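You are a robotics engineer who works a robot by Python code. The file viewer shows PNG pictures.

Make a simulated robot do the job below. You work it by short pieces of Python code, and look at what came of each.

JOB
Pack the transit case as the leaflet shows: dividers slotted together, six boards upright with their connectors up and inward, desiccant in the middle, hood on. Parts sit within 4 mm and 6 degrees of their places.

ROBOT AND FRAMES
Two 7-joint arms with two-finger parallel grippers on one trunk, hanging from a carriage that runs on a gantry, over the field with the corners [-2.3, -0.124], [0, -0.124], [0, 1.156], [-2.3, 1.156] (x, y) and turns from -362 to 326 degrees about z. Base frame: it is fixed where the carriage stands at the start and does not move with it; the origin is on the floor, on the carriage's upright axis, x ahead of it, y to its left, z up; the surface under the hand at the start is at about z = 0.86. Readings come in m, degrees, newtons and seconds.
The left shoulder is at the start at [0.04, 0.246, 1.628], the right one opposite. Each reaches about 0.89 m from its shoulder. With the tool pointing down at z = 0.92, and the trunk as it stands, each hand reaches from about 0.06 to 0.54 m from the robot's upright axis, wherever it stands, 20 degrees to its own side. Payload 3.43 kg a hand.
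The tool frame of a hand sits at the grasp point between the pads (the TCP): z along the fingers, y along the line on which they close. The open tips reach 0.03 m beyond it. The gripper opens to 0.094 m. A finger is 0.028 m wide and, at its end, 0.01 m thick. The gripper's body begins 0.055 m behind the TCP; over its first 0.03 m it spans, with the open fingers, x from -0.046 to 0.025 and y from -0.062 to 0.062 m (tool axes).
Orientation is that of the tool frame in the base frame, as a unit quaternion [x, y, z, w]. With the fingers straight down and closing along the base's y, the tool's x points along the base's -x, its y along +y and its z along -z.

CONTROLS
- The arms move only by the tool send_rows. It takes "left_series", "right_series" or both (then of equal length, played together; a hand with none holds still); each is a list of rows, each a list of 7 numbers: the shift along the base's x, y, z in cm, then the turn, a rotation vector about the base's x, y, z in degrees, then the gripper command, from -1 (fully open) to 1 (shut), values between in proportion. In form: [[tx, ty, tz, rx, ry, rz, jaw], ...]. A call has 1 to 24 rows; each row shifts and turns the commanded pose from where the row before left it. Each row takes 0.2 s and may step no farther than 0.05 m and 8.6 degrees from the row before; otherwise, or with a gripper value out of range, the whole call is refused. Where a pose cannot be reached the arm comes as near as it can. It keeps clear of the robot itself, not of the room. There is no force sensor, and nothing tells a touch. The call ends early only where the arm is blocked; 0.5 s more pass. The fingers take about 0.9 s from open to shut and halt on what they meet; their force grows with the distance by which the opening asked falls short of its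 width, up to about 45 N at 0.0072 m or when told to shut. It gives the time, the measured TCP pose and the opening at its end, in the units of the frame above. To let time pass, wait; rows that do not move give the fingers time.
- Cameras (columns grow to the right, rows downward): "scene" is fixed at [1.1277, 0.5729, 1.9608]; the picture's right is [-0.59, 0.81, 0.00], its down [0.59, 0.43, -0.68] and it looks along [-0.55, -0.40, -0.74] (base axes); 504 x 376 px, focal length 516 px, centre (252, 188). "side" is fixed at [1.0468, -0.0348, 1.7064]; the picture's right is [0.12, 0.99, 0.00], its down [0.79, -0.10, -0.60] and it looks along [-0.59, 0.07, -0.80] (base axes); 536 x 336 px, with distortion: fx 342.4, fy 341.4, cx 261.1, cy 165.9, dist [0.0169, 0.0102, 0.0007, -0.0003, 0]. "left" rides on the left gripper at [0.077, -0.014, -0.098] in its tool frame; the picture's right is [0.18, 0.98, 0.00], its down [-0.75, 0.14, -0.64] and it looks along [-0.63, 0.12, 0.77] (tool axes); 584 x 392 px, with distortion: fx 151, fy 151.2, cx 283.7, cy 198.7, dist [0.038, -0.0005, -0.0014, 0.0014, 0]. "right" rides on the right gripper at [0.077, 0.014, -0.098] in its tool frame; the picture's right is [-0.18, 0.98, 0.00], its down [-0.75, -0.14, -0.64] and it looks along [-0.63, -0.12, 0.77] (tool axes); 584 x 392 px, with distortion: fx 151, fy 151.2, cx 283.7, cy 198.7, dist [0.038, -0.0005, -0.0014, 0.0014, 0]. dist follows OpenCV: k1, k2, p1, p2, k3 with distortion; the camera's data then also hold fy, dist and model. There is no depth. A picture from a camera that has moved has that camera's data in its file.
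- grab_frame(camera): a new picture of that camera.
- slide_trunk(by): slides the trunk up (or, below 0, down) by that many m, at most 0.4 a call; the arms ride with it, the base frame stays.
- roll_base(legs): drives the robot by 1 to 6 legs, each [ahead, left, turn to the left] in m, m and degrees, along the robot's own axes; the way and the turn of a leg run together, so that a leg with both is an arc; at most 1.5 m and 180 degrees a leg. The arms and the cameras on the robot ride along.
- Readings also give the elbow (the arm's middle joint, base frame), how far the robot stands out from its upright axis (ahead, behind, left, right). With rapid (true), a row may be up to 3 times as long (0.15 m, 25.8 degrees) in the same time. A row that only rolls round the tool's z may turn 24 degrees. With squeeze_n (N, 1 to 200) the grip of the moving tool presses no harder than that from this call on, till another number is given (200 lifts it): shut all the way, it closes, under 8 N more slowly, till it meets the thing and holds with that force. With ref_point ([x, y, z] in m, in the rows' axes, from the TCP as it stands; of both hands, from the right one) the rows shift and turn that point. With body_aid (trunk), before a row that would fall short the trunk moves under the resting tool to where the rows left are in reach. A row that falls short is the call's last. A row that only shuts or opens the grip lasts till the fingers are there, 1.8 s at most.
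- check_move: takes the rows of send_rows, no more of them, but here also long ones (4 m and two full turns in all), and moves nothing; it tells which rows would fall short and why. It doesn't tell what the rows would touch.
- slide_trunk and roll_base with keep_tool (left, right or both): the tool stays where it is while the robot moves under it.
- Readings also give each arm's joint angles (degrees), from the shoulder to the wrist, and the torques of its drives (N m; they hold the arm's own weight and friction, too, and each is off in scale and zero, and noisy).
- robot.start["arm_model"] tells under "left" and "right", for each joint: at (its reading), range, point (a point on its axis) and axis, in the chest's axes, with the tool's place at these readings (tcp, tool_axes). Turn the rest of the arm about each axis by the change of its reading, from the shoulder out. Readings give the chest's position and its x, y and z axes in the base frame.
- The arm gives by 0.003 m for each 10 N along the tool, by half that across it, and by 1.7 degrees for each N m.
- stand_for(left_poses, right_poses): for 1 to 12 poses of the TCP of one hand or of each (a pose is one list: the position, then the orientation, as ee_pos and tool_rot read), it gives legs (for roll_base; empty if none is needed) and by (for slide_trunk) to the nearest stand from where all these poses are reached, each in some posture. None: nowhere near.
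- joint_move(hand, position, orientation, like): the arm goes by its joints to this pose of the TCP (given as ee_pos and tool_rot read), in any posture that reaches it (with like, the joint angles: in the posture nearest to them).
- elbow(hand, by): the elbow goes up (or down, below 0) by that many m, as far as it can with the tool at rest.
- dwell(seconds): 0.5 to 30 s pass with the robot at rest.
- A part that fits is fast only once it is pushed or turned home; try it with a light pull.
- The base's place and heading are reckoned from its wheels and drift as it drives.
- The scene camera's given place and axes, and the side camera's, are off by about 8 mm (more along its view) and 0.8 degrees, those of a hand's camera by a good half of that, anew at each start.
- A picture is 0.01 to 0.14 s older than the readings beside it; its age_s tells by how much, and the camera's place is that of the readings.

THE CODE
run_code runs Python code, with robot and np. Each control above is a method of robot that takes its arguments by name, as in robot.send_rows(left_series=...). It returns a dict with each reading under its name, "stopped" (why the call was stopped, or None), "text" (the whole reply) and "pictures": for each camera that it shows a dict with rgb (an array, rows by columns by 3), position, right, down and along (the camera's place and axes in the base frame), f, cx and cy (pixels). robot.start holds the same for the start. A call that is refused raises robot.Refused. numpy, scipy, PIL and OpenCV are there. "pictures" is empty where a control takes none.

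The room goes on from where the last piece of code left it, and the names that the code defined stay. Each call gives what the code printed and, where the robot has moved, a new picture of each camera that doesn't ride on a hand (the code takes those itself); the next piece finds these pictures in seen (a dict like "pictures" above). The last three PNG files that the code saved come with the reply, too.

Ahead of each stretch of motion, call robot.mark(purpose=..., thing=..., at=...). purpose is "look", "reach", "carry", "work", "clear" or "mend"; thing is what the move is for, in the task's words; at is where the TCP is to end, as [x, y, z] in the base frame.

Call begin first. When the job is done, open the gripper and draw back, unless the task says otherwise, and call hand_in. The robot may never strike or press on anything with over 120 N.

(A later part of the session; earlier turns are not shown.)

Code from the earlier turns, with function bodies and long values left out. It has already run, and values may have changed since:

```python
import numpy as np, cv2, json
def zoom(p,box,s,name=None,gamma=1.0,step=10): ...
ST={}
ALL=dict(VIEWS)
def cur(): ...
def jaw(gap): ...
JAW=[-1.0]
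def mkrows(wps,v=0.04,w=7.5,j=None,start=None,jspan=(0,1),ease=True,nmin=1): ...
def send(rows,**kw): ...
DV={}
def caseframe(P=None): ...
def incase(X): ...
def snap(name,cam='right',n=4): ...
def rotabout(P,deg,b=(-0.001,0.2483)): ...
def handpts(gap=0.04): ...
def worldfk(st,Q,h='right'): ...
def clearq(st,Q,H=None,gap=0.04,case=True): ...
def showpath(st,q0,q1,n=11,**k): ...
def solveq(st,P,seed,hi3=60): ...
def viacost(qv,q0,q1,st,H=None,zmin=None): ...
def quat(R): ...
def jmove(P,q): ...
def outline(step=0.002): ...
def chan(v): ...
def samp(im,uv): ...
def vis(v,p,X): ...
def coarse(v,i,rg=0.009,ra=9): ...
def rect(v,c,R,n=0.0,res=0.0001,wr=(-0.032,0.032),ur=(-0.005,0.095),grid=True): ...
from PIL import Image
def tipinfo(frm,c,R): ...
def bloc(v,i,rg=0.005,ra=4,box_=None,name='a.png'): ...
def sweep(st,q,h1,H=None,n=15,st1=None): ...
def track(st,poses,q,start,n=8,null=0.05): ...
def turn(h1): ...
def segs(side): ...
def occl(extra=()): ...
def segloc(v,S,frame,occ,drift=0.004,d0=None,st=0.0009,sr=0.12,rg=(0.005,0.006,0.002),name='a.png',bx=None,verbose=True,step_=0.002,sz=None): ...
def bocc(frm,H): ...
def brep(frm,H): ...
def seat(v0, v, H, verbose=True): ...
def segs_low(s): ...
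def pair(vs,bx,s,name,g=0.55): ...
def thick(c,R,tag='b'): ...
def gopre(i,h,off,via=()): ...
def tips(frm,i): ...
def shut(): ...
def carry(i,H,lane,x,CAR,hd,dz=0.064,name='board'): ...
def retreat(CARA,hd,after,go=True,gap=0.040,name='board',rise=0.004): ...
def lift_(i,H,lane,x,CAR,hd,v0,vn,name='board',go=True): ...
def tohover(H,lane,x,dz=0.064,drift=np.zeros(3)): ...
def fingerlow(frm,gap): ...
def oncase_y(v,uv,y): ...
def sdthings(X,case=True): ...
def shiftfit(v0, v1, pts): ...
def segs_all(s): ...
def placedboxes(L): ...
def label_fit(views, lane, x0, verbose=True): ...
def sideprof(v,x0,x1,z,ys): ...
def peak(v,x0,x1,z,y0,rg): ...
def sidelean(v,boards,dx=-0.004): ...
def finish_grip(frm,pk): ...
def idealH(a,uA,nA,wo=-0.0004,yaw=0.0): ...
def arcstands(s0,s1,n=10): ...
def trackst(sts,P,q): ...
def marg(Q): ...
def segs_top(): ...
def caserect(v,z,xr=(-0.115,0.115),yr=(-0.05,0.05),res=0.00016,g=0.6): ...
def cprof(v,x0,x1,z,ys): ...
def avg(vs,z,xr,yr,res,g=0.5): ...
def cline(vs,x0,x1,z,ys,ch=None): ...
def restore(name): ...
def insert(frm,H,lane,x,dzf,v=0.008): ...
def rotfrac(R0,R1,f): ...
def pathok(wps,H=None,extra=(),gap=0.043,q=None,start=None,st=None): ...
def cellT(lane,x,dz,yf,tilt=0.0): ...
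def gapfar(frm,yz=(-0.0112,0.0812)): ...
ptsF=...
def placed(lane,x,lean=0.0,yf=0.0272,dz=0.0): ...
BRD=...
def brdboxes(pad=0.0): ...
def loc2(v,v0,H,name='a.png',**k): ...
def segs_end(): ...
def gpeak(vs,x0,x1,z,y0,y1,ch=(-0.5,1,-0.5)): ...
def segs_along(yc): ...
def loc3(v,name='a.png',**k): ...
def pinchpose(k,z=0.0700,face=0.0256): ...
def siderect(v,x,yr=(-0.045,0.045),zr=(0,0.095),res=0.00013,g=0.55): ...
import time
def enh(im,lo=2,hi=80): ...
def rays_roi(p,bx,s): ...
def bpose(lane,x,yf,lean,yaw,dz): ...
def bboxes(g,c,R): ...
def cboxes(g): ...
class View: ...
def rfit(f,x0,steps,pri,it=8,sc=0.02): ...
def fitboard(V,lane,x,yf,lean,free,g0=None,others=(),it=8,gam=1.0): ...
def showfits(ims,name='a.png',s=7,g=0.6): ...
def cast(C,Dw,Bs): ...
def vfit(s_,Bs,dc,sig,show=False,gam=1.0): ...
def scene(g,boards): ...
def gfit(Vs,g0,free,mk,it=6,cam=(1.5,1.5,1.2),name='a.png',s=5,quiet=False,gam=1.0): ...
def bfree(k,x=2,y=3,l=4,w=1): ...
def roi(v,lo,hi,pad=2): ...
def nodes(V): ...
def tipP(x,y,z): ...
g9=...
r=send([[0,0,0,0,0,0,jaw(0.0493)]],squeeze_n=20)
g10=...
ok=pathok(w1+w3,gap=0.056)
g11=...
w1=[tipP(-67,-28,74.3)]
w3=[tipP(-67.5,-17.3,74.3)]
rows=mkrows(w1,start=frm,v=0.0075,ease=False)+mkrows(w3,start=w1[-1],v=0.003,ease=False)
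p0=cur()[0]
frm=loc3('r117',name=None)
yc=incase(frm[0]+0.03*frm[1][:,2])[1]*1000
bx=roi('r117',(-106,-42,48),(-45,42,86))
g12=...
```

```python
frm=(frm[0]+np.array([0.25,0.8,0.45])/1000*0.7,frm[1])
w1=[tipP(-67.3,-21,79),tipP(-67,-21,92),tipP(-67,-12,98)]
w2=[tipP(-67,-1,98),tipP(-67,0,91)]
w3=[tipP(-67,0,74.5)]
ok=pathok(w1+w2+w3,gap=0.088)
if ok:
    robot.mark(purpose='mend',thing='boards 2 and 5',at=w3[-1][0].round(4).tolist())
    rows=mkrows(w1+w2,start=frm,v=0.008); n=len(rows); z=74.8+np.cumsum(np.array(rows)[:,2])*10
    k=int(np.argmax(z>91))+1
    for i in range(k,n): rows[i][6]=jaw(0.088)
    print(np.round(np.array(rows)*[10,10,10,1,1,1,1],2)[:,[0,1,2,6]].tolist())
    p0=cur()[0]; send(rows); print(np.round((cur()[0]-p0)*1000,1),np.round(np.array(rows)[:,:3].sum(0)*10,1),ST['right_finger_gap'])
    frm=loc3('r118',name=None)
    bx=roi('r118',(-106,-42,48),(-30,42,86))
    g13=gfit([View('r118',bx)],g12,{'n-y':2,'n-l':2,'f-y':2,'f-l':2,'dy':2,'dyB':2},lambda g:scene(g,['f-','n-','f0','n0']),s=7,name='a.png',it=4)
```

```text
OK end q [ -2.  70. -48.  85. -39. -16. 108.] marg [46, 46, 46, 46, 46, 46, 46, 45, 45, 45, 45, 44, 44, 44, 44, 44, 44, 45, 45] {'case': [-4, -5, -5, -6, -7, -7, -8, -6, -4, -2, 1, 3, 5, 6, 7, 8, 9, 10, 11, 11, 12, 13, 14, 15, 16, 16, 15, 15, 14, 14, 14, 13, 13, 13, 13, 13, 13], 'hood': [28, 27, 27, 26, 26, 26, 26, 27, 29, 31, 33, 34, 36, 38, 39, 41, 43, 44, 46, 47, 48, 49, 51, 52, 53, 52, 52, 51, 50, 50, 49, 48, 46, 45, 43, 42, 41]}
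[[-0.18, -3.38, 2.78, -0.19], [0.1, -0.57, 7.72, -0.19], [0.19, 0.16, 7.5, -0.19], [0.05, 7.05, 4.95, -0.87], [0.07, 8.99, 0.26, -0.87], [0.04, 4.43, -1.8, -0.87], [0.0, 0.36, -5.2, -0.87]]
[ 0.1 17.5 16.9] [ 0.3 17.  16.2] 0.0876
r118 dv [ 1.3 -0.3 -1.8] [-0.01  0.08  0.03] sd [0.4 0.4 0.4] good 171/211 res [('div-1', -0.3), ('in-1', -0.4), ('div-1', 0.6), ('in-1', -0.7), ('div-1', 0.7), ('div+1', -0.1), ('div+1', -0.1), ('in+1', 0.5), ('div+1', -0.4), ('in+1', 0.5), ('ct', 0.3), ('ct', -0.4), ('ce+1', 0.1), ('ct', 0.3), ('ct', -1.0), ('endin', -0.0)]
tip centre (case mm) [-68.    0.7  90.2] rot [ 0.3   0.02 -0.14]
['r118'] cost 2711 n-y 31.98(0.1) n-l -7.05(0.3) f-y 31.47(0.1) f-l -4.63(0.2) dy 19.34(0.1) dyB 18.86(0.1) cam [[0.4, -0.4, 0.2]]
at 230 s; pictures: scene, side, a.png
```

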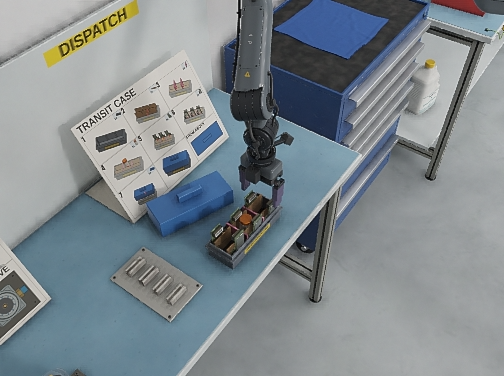

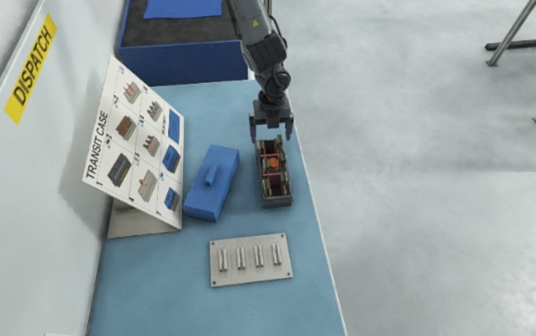

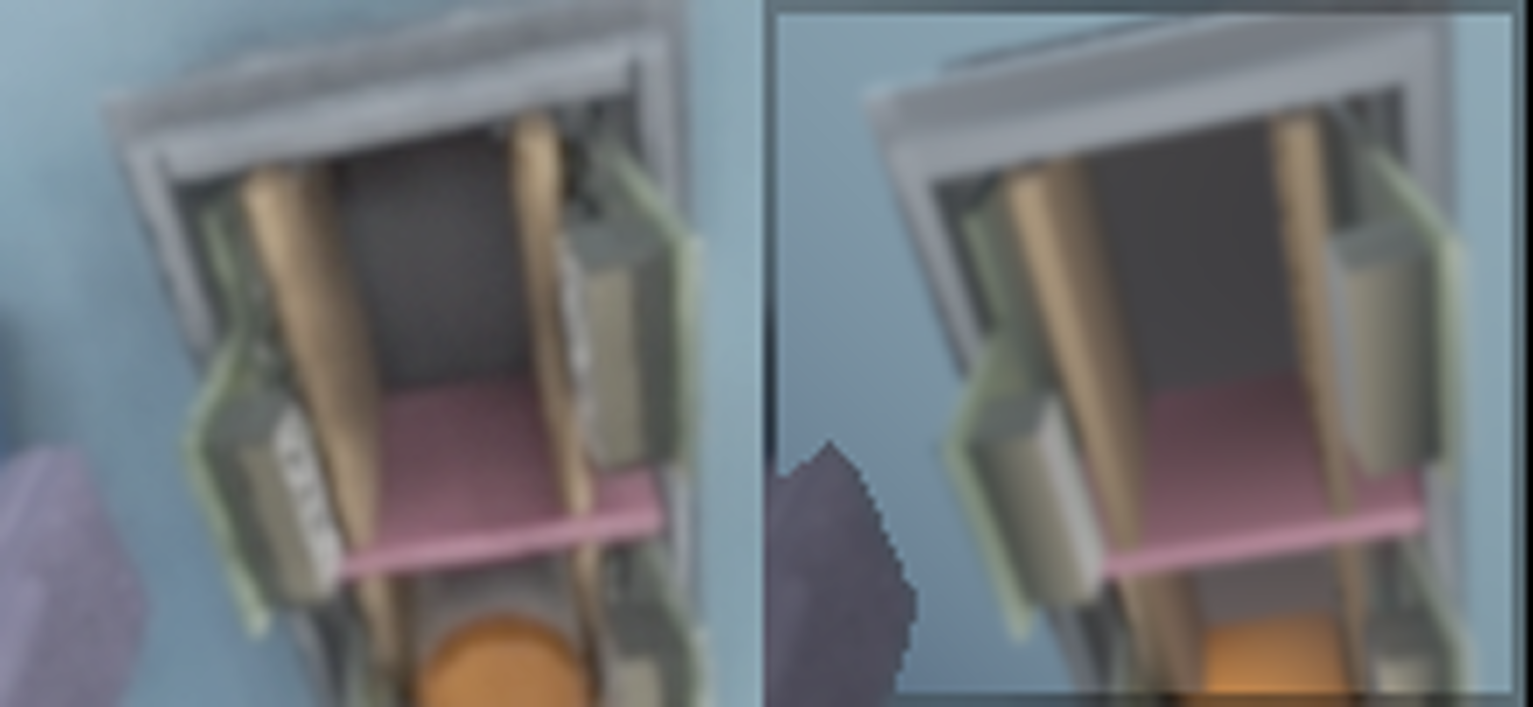

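```python
frm=(frm[0]+np.array([0.4,-0.4,0.2])/1000*0.7,frm[1])
rows=mkrows([tipP(-67,0,74.5)],start=frm,v=0.006,j=jaw(0.0795),ease=False)
rows+=[[0,0,0,0,0,0,jaw(g/1000)] for g in np.linspace(79.5,59.4,7)[1:]]
p0=cur()[0]; r=send(rows,squeeze_n=20); print(np.round((cur()[0]-p0)*1000,1),np.round(np.array(rows)[:,:3].sum(0)*10,1),ST['right_finger_gap'],r['t'])
BRD['f-']=(-1,-0.067,0.5,0.0246); BRD['n-']=(1,-0.0662,0.5,0.0246)
frm=loc3('r119',name=None); snap('s83','scene'); snap('d83','side'); print(shiftfit('s67','s83',ptsF))
bx=roi('r119',(-106,-42,48),(-30,42,86)); G7=dict(g13); G7.update({'n-y':24,'n-l':0.3,'f-y':24,'f-l':0.3})
g14=gfit([View('r119',bx)],G7,{**bfree('f-',w=0.5),**bfree('n-',w=0.5),'dy':2,'dyB':2},lambda g:scene(g,['f-','n-','f0','n0']),s=7,name='a.png',it=4)
```

```text
[  1.    0.3 -16.1] [  0.7  -0.3 -15.8] 0.0608 233.1
r119 dv [ 1.6 -1.  -1.4] [-0.05  0.03  0.09] sd [0.4 0.4 0.4] good 132/179 res [('div-1', 0.4), ('in-1', -1.4), ('div-1', 0.2), ('in-1', 0.2), ('div-1', 0.1), ('in+1', 0.2), ('div+1', -0.9), ('in+1', 0.3), ('div+1', -0.7), ('in+1', 0.6), ('ct', 0.3), ('ct', -0.3), ('ct', 0.3), ('ct', -1.0), ('endin', 0.0)]
tip centre (case mm) [-66.   -0.4  74.7] rot [-0.09 -0.19 -0.09]
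[-0.0001  0.      0.006 ]
['r119'] cost 2910 f-x -67.48(0.2) f-y 22.43(0.1) f-l 1.33(0.3) f-w -0.29(0.2) n-x -66.69(0.2) n-y 24.71(0.1) n-l 0.03(0.2) n-w 0.52(0.2) dy 19.28(0.1) dyB 17.21(0.1) cam [[0.5, 0.4, 0.2]]
at 233 s; pictures: scene, side, a.png
```

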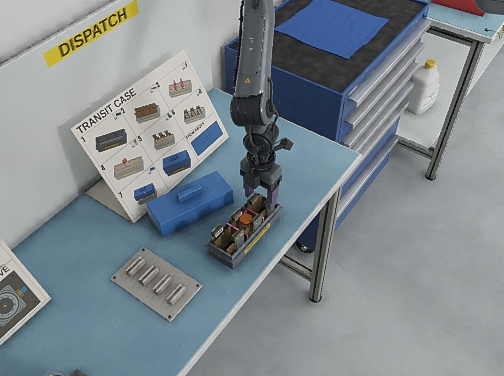

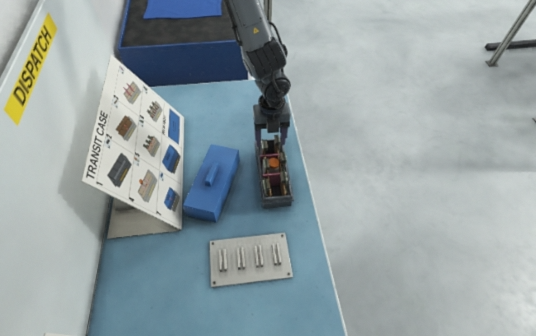

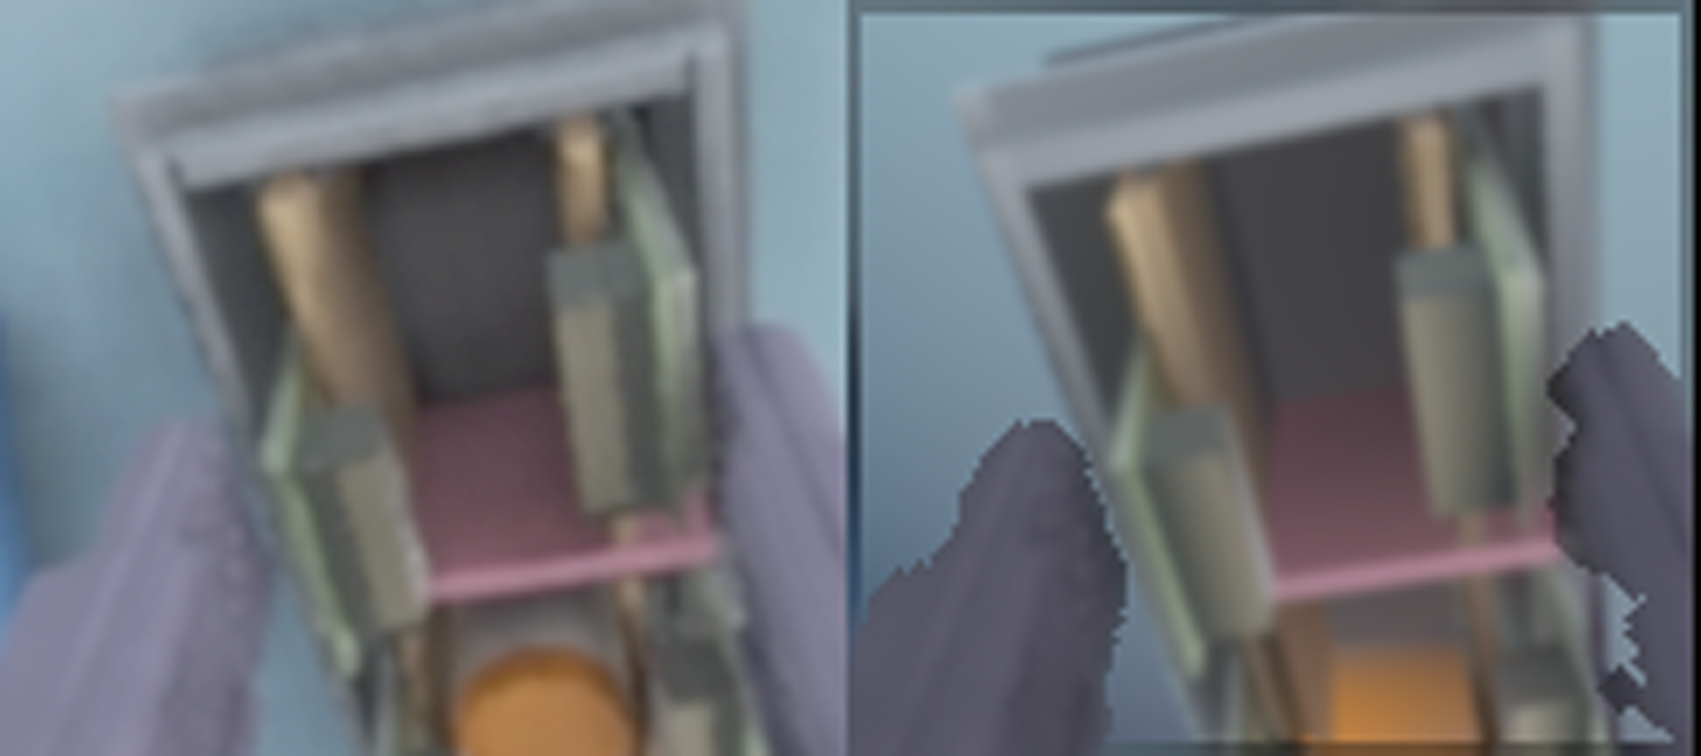

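```python
G7=dict(g14); G7.update({'dyB':19.0,'f-l':2.3})
g14=gfit([View('r119',bx)],G7,{**bfree('f-',w=0.5),**bfree('n-',w=0.5)},lambda g:scene(g,['f-','n-','f0','n0']),name=None,it=3)
frm=(frm[0]+np.array([0.5,0.4,0.2])/1000*0.7,frm[1])
wp=[tipP(-2,0.3,74.5)]
if pathok(wp,gap=0.086):
    robot.mark(purpose='mend',thing='board 4',at=wp[-1][0].round(4).tolist())
    rows=[[0,0,0,0,0,0,jaw(0.086)]]; JAW[0]=jaw(0.086)
    rows+=mkrows(wp,start=frm,v=0.02)
    rows+=[[0,0,0,0,0,0,jaw(g/1000)] for g in (77,73.5,70,66.5,63)]
    p0=cur()[0]; r=send(rows,squeeze_n=20); print(np.round((cur()[0]-p0)*1000,1),np.round(np.array(rows)[:,:3].sum(0)*10,1),ST['right_finger_gap'],r['t'])
    BRD['f-']=(-1,-0.067,2.3,0.0252); BRD['n0']=(1,0.0005,0,0.0246)
    frm=loc3('r120',name=None); snap('s84','scene'); print(shiftfit('s67','s84',ptsF))
    bx=roi('r120',(-100,-42,48),(30,42,86)); G7=dict(g14); G7.update({'n0y':24.5,'n0l':0,'n0x':0.5,'n0w':0,'f0y':24,'f0l':0.5,'f0x':1.2})
    V=View('r120',bx,maskf=nodes)
    g15=gfit([V],G7,{**bfree('n0',w=0.5),**bfree('f0',w=0.5),'f-y':2,'n-y':2,'f-x':2,'n-x':2,'dy':1,'dyB':1},lambda g:scene(g,['f-','n-','f0','n0','f+']),s=5,name='a.png',it=3)
```

```text
['r119'] cost 2982 f-x -67.62(0.2) f-y 22.54(0.1) f-l 1.87(0.3) f-w -0.40(0.3) n-x -66.69(0.2) n-y 24.67(0.1) n-l 0.38(0.2) n-w 0.48(0.2) cam [[0.4, 0.3, 0.3]]
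OK end q [  8.  64. -46.  72. -48. -15. 101.] marg [45, 42, 39, 36] {'case': [11, 11, 11, 11, 11, 12, 12]}
[62.5  0.2 -0.4] [63.7 -0.2 -0.3] 0.0627 236.9
r120 dv [ 2.7  0.4 -2.3] [0.03 0.03 0.16] sd [0.3 0.3 0.3] good 167/255 res [('in-1', -0.1), ('in-1', -0.1), ('div-1', -0.4), ('div+1', 0.1), ('in+1', -0.2), ('div+1', -0.0), ('in+1', -0.5), ('div+1', -0.4), ('in+1', 1.3), ('ct', -0.1), ('ct', -0.2), ('ce+1', 1.0), ('ct', 0.1), ('ct', -0.7), ('ce+1', 0.3), ('endin', 0.2)]
tip centre (case mm) [-2.8  2.3 73.4] rot [-0.06  0.27  0.06]
[-0.0001  0.      0.0493]
['r120'] cost 19469 n0x -0.10(0.2) n0y 23.44(0.1) n0l 1.13(0.2) n0w 0.12(0.3) f0x 0.93(0.2) f0y 24.84(0.1) f0l -0.14(0.3) f0w -0.49(0.2) f-y 22.36(0.0) n-y 24.58(0.0) f-x -67.15(0.1) n-x -66.29(0.0) dy 19.46(0.0) dyB 18.81(0.1) cam [[0.2, -0.8, 0.8]]
at 237 s; pictures: scene, side, a.png
```

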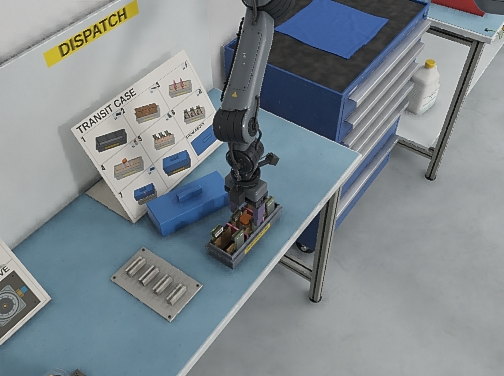

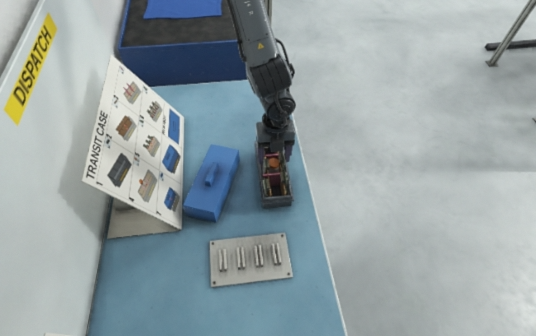

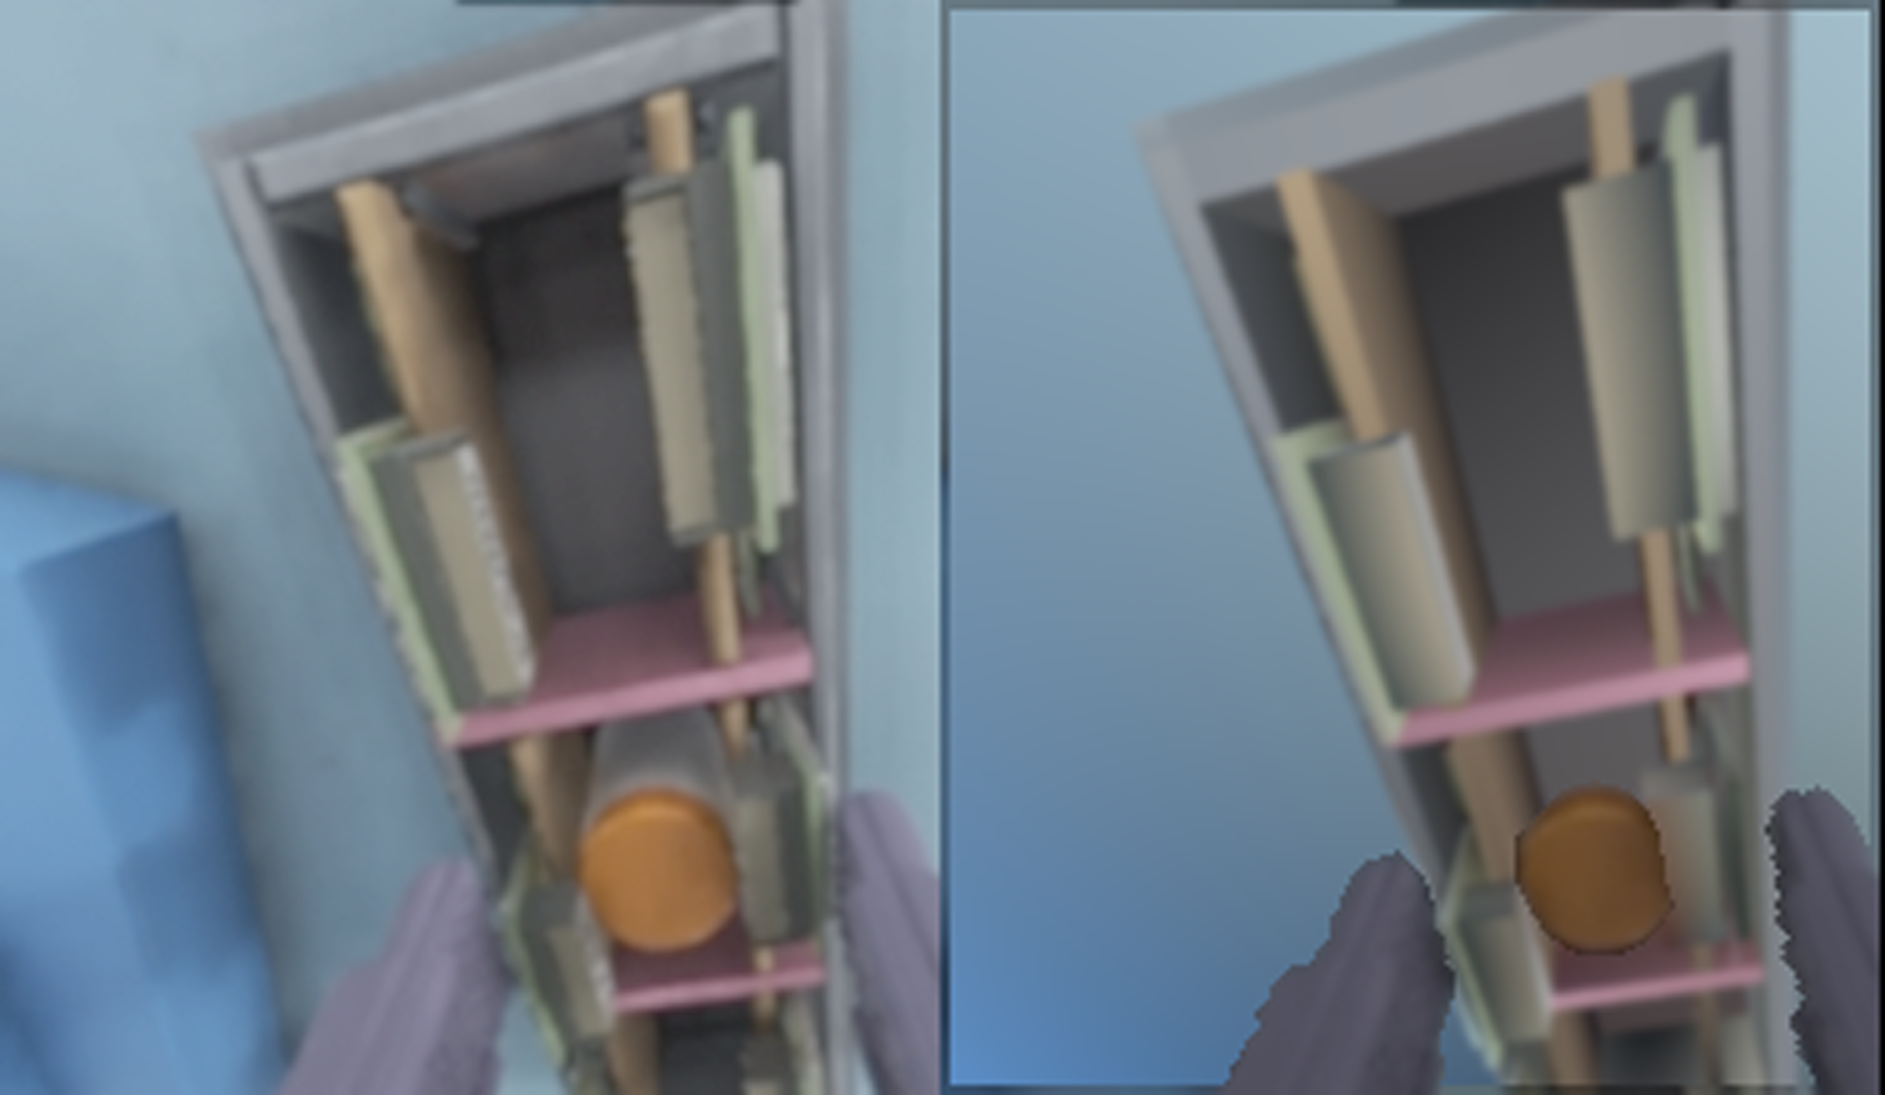

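```python
frm=(frm[0]+np.array([0.2,-0.8,0.8])/1000*0.7,frm[1])
wp=[tipP(68,0.3,74.5)]
if pathok(wp,gap=0.086):
    robot.mark(purpose='mend',thing='board 1',at=wp[-1][0].round(4).tolist())
    rows=[[0,0,0,0,0,0,jaw(0.087)]]; JAW[0]=jaw(0.087)
    rows+=mkrows(wp,start=frm,v=0.02)
    rows+=[[0,0,0,0,0,0,jaw(g/1000)] for g in (79,75.5,72,68.5,65)]
    p0=cur()[0]; r=send(rows,squeeze_n=20); print(np.round((cur()[0]-p0)*1000,1),np.round(np.array(rows)[:,:3].sum(0)*10,1),ST['right_finger_gap'],r['t'])
    BRD['f+']=(-1,0.0687,0,0.0246)
    frm=loc3('r121',name=None); snap('s85','scene'); snap('d85','side'); print(shiftfit('s67','s85',ptsF))
    bx=roi('r121',(-28,-42,48),(106,42,86)); G7=dict(g15); G7.update({'f+y':24,'f+l':0.5,'f+x':69,'f+w':0})
    V=View('r121',bx,maskf=nodes)
    g16=gfit([V],G7,{**bfree('n+',w=0.5),**bfree('f+',w=0.5),'f0y':2,'n0y':2,'f0x':2,'n0x':2,'dy':1,'dyB':1,'gxp':1},lambda g:scene(g,['f0','n0','f+','n+']),s=5,name='a.png',it=3)
```

```text
OK end q [ 22.  55. -48.  53. -54. -14.  91.] marg [36, 33, 31, 30] {'case': [10, 11, 11, 11, 11, 11, 12]}
[70.6 -3.4  1.5] [70.5 -2.   0.5] 0.0646 240.3
r121 dv [ 2.7  0.4 -2.1] [ 0.03 -0.01  0.18] sd [0.3 0.3 0.3] good 105/179 res [('in-1', -0.2), ('in-1', -0.2), ('in-1', -0.1), ('div+1', 0.1), ('div+1', -0.1), ('in+1', -0.0), ('ct', -0.2), ('ct', 0.6), ('ce-1', 0.7), ('ct', -0.2), ('ct', -0.4)]
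tip centre (case mm) [67.6 -0.4 75.2] rot [ 0.09 -0.33  0.12]
[-0.0001 -0.      0.0661]
['r121'] cost 13618 n+x 65.79(0.1) n+y 24.49(0.1) n+l 2.31(0.1) n+w 0.87(0.2) f+x 69.67(0.2) f+y 24.02(0.1) f+l 0.98(0.3) f+w -0.01(0.3) f0y 23.89(0.0) n0y 22.97(0.0) f0x 1.90(0.0) n0x 1.74(0.1) dy 19.54(0.1) dyB 18.51(0.1) gxp 34.70(0.0) cam [[0.8, -0.8, -0.0]]
at 240 s; pictures: scene, side, a.png
```

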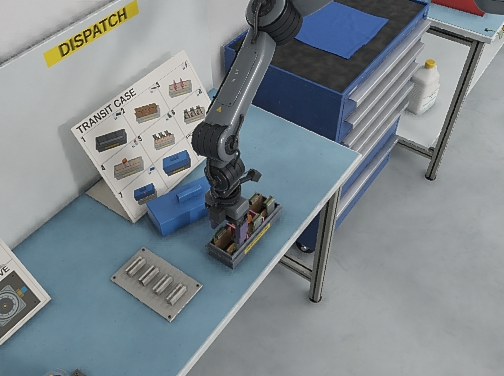

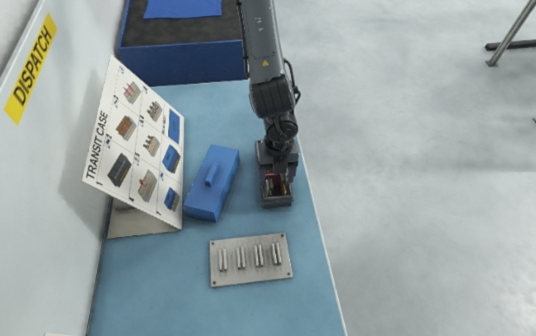

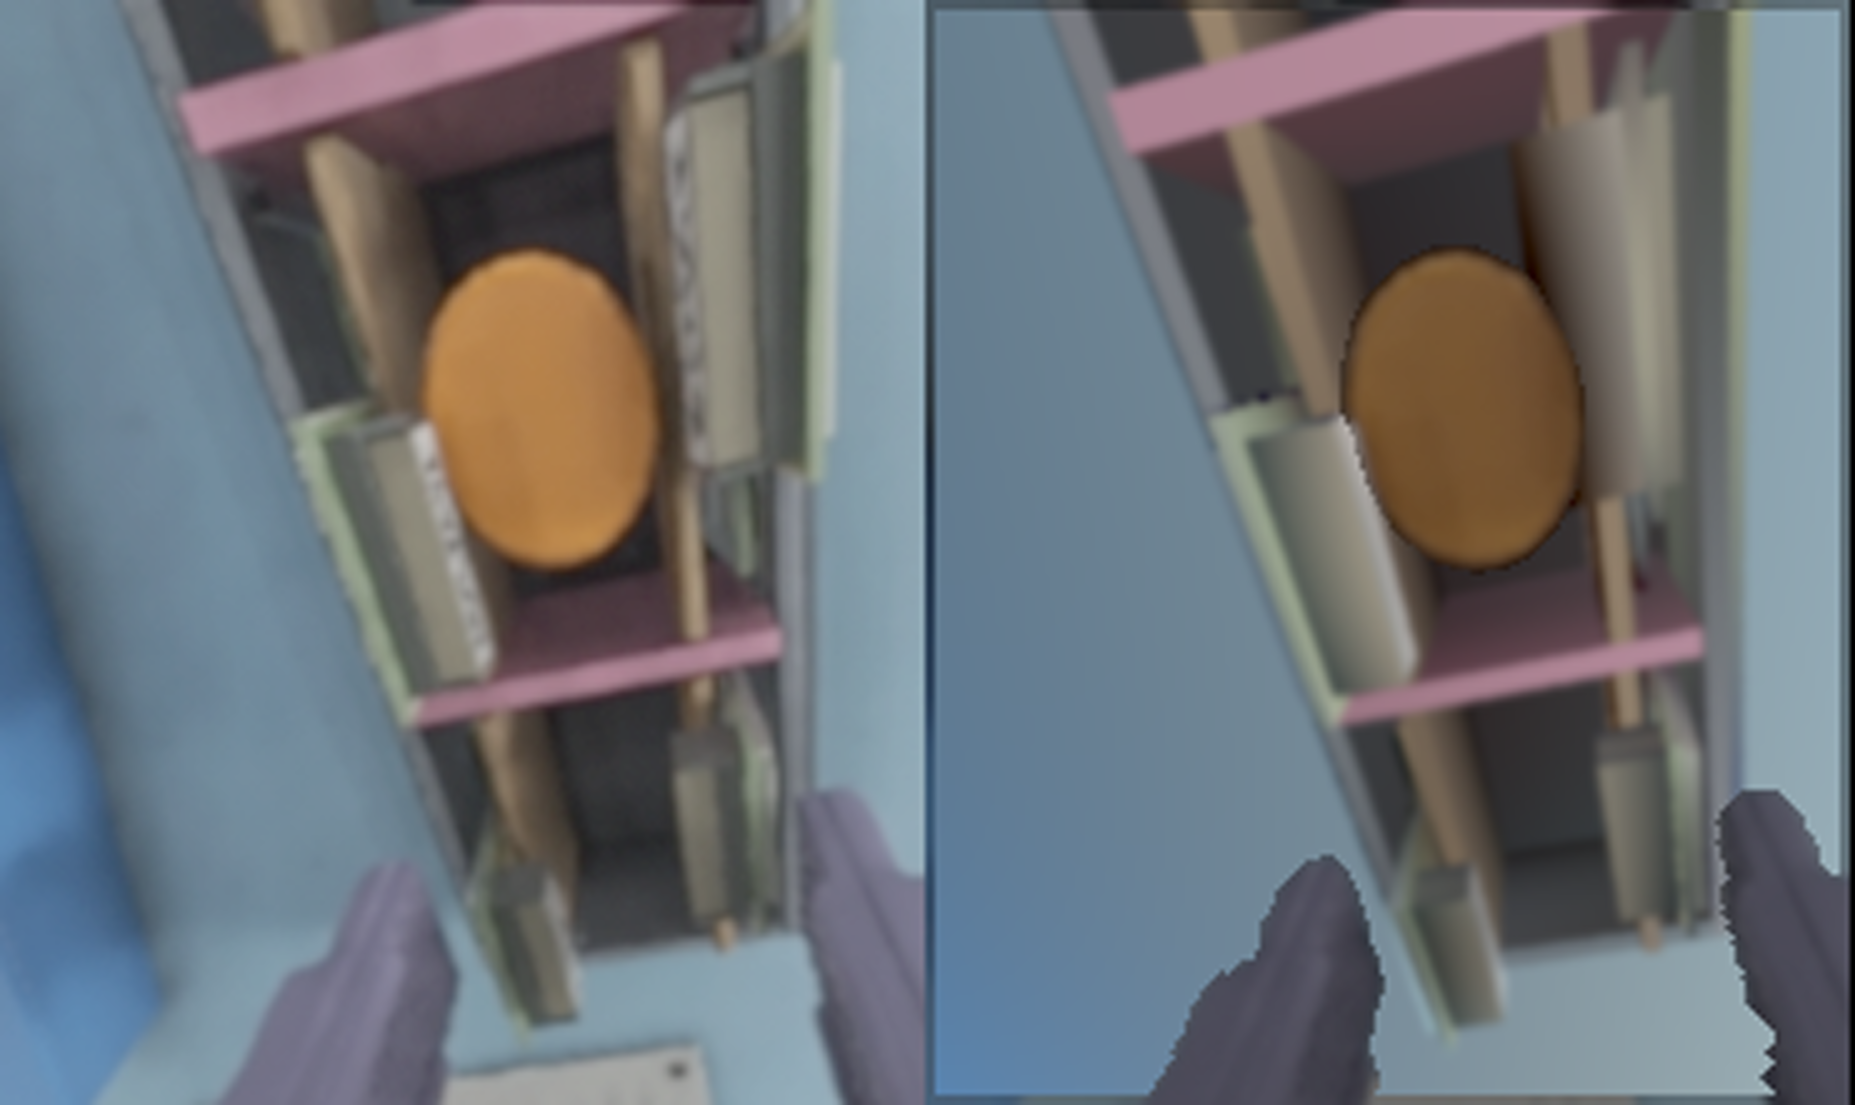

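```python
snap('r122'); DV['r122']=DV['r121']; snap('s86','scene'); snap('d86','side'); snap('l1','left')
pair(['r121','r122'],(215,0,375,225),4.8,'a.png',0.6)
pair(['s83','s84','s85','s86'],(205,185,290,260),5.3,'b.png',0.7)
print(np.abs(ALL['r121']['rgb'].astype(float)-ALL['r122']['rgb']).mean(2)[170:215,270:350].max())
pair(['r120'],(270,130,350,215),11,'c.png',0.6)
```

```text
10.666666666666666
at 240 s; pictures: a.png, b.png, c.png
```

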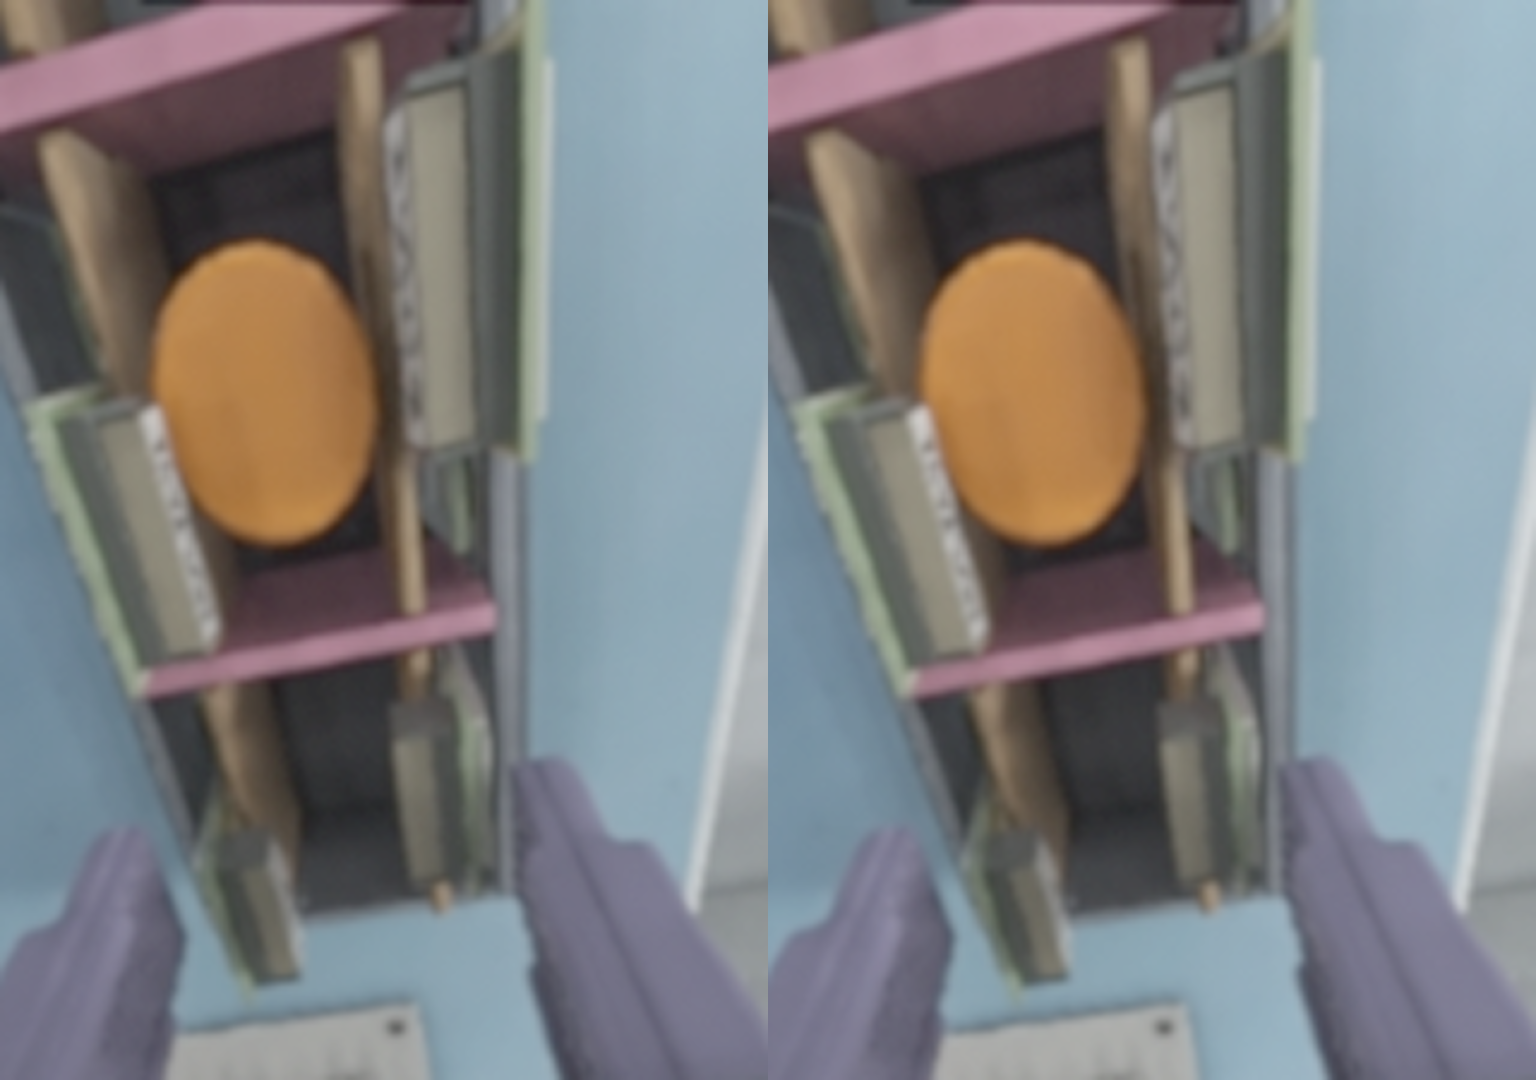

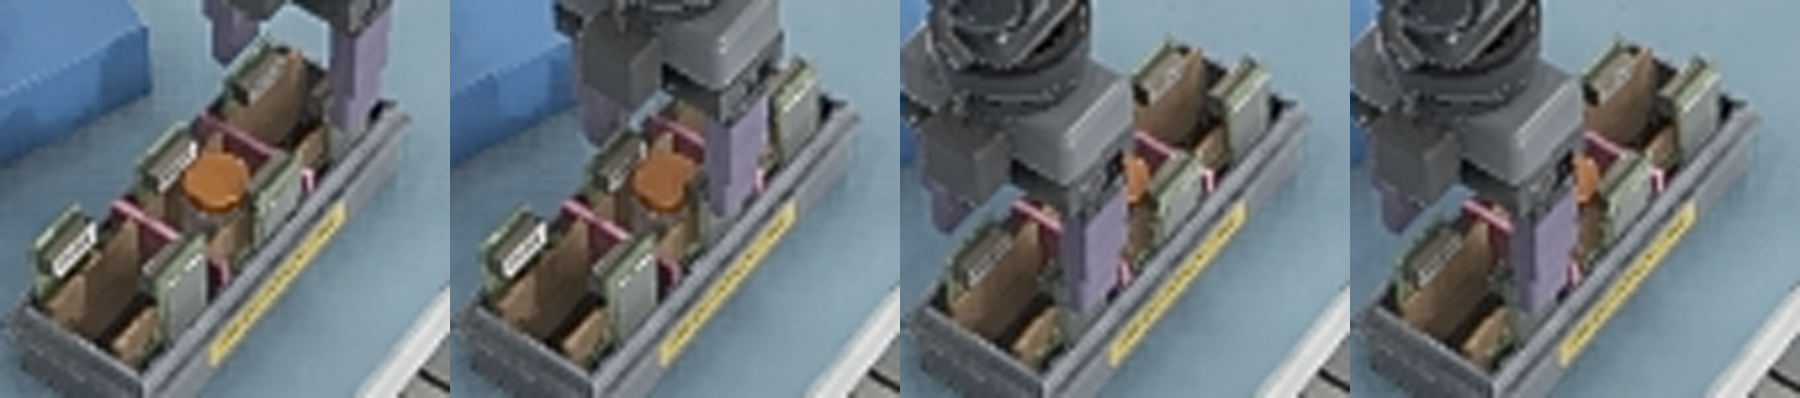

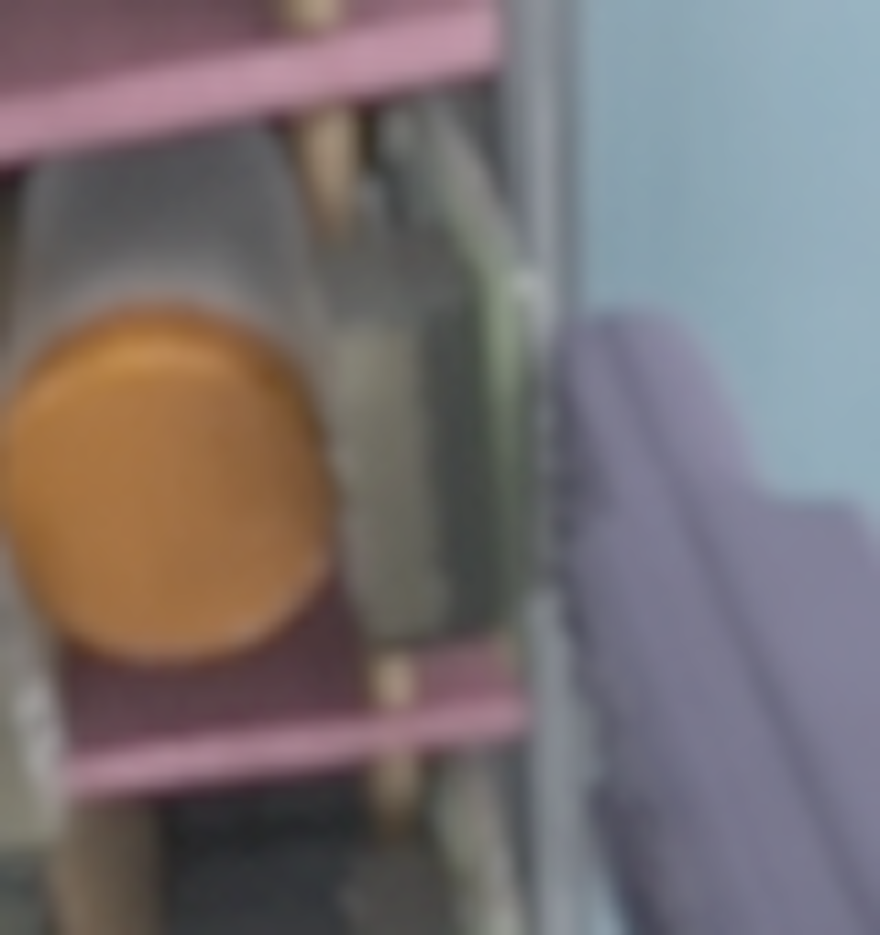

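```python
def shifted(v,dc):
    c,R=caseframe(); DV[v]=DV[v].copy(); DV[v][:3]+=R@np.array(dc)/1000
ims=[siderect('r119',-0.0927,(0.01,0.045),(0.02,0.095),0.0001),siderect('r120',-0.0262,(0.01,0.045),(0.02,0.095),0.0001),siderect('r122',0.0396,(0.01,0.045),(0.02,0.095),0.0001),siderect('r119',-0.0772,(-0.045,-0.01),(0.02,0.095),0.0001),siderect('r122',0.06,(-0.045,-0.01),(0.02,0.095),0.0001)]
Image.fromarray(np.hstack([enh(a,1,97) for a in ims])).save('a.png')
bx=roi('r122',(30,10,48),(80,42,86)); print(bx)
for l0 in(-0.5,1,3):
    G7=dict(g16); G7.update({'n+l':l0,'n+y':24.3,'n0y':31.5,'n0l':-5.5})
    g17=gfit([View('r122',bx,maskf=nodes)],G7,{**bfree('n+',w=0.5),'dy':1},lambda g:scene(g,['f0','n0','f+','n+']),s=12,name='b.png',it=4,cam=(0.7,0.7,0.7))
```

```text
(286, 115, 338, 196)
['r122'] cost 496 n+x 65.61(0.2) n+y 23.74(0.1) n+l -0.05(0.2) n+w 0.30(0.2) dy 19.51(0.1) cam [[0.6, -0.8, 0.0]]
['r122'] cost 494 n+x 65.90(0.2) n+y 23.91(0.1) n+l 0.31(0.2) n+w 0.40(0.2) dy 19.50(0.1) cam [[0.5, -0.8, 0.2]]
['r122'] cost 497 n+x 65.98(0.2) n+y 24.34(0.1) n+l 2.26(0.2) n+w 0.69(0.2) dy 19.50(0.1) cam [[0.6, -0.8, 0.2]]
at 240 s; pictures: a.png, b.png
```

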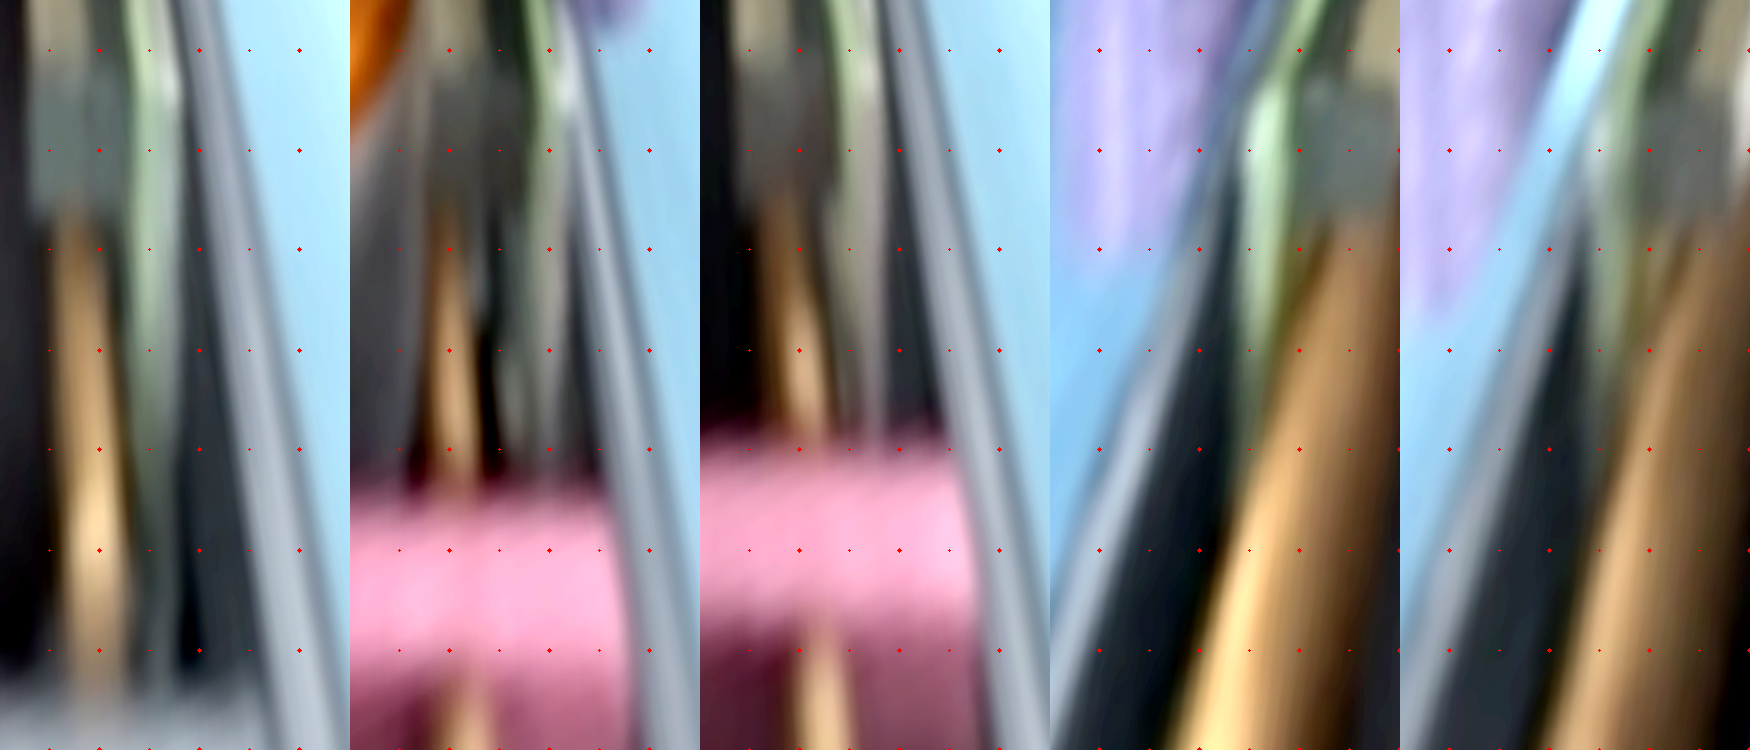

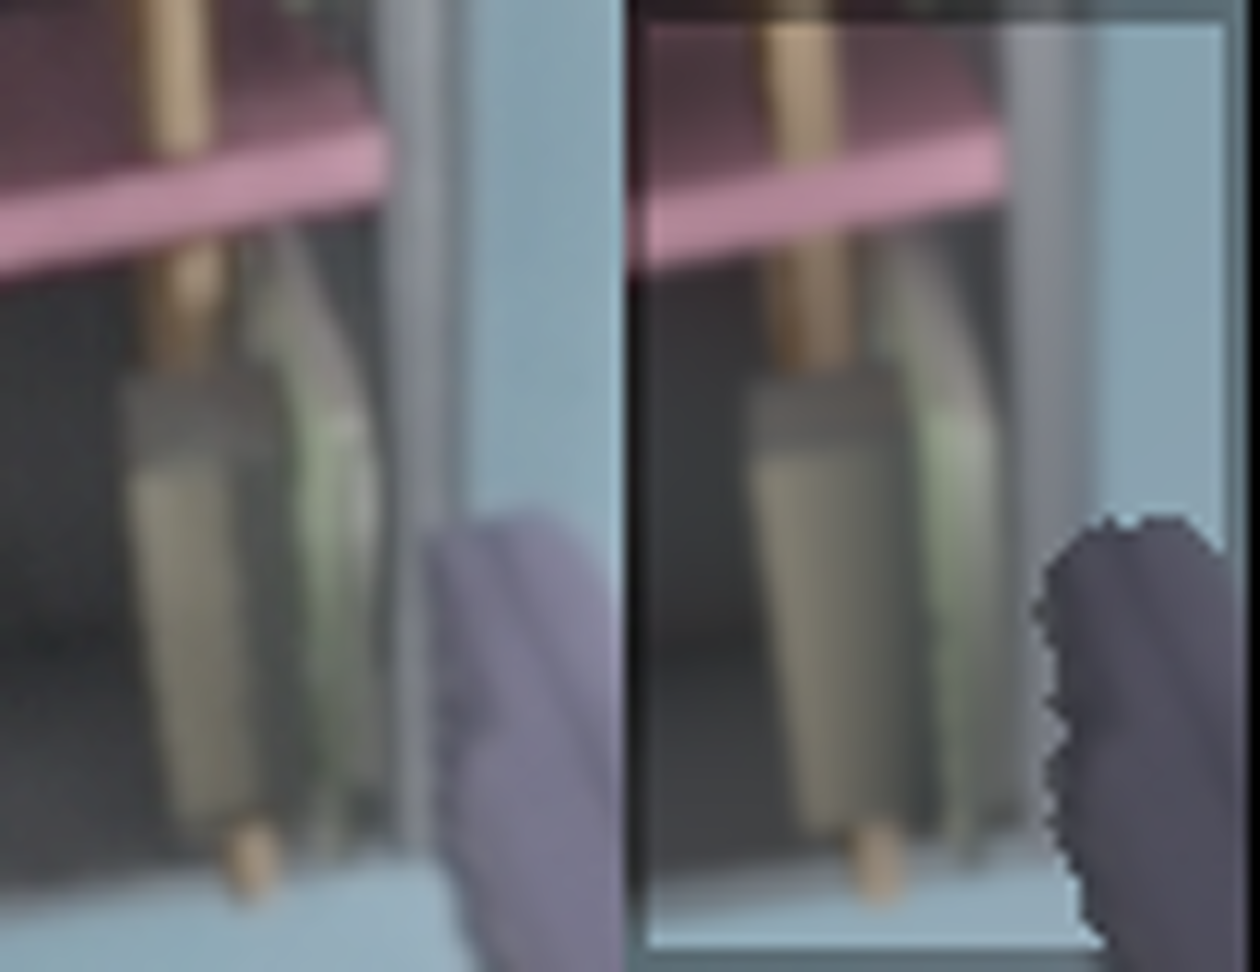

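```python
frm=(frm[0]+np.array([0.65,-0.8,0.1])/1000*0.7,frm[1])
wp=[tipP(-3,-0.6,74.5)]
if pathok(wp,gap=0.086):
    robot.mark(purpose='mend',thing='board 4',at=wp[-1][0].round(4).tolist())
    rows=[[0,0,0,0,0,0,jaw(0.087)]]; JAW[0]=jaw(0.087)
    rows+=mkrows(wp,start=frm,v=0.02)
    rows+=[[0,0,0,0,0,0,jaw(g/1000)] for g in (77,73.5,70,66.5,63,59.5)]
    p0=cur()[0]; r=send(rows,squeeze_n=20); print(np.round((cur()[0]-p0)*1000,1),np.round(np.array(rows)[:,:3].sum(0)*10,1),ST['right_finger_gap'],r['t'])
    time.sleep(0.5)
    frm=loc3('r123',name=None); snap('s87','scene'); snap('d87','side'); print(shiftfit('s67','s87',ptsF))
    zoom(ALL['r123'],(215,0,375,225),4.8,'a.png',0.6,20)
    Image.fromarray(np.hstack([enh(siderect(v,-0.0262,(0.01,0.045),(0.02,0.095),0.0001),1,97) for v in('r120','r123')]+[enh(siderect(v,-0.0087,(-0.045,-0.01),(0.02,0.095),0.0001),1,97) for v in('r120','r123')])).save('b.png')
```

```text
OK end q [  7.  64. -45.  72. -48. -15. 101.] marg [30, 31, 34, 36] {'case': [12, 11, 11, 11, 11, 11, 11]}
[-70.5   1.1  -0.2] [-70.9   1.   -0.8] 0.06 244.0
r123 dv [ 2.4 -0.2 -2.1] [-0.    0.    0.19] sd [0.3 0.3 0.3] good 152/230 res [('in-1', -0.2), ('in-1', -0.0), ('div-1', 0.8), ('div+1', -0.1), ('in+1', 0.3), ('div+1', -0.1), ('div+1', -0.0), ('in+1', -0.3), ('ct', -0.1), ('ct', -0.1), ('ct', 0.1), ('ct', -0.7), ('endin', 0.2)]
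tip centre (case mm) [-3.1  0.  74.4] rot [-0.03  0.2   0.15]
[-0.0001  0.      0.0222]
at 244 s; pictures: scene, side, a.png, b.png
```

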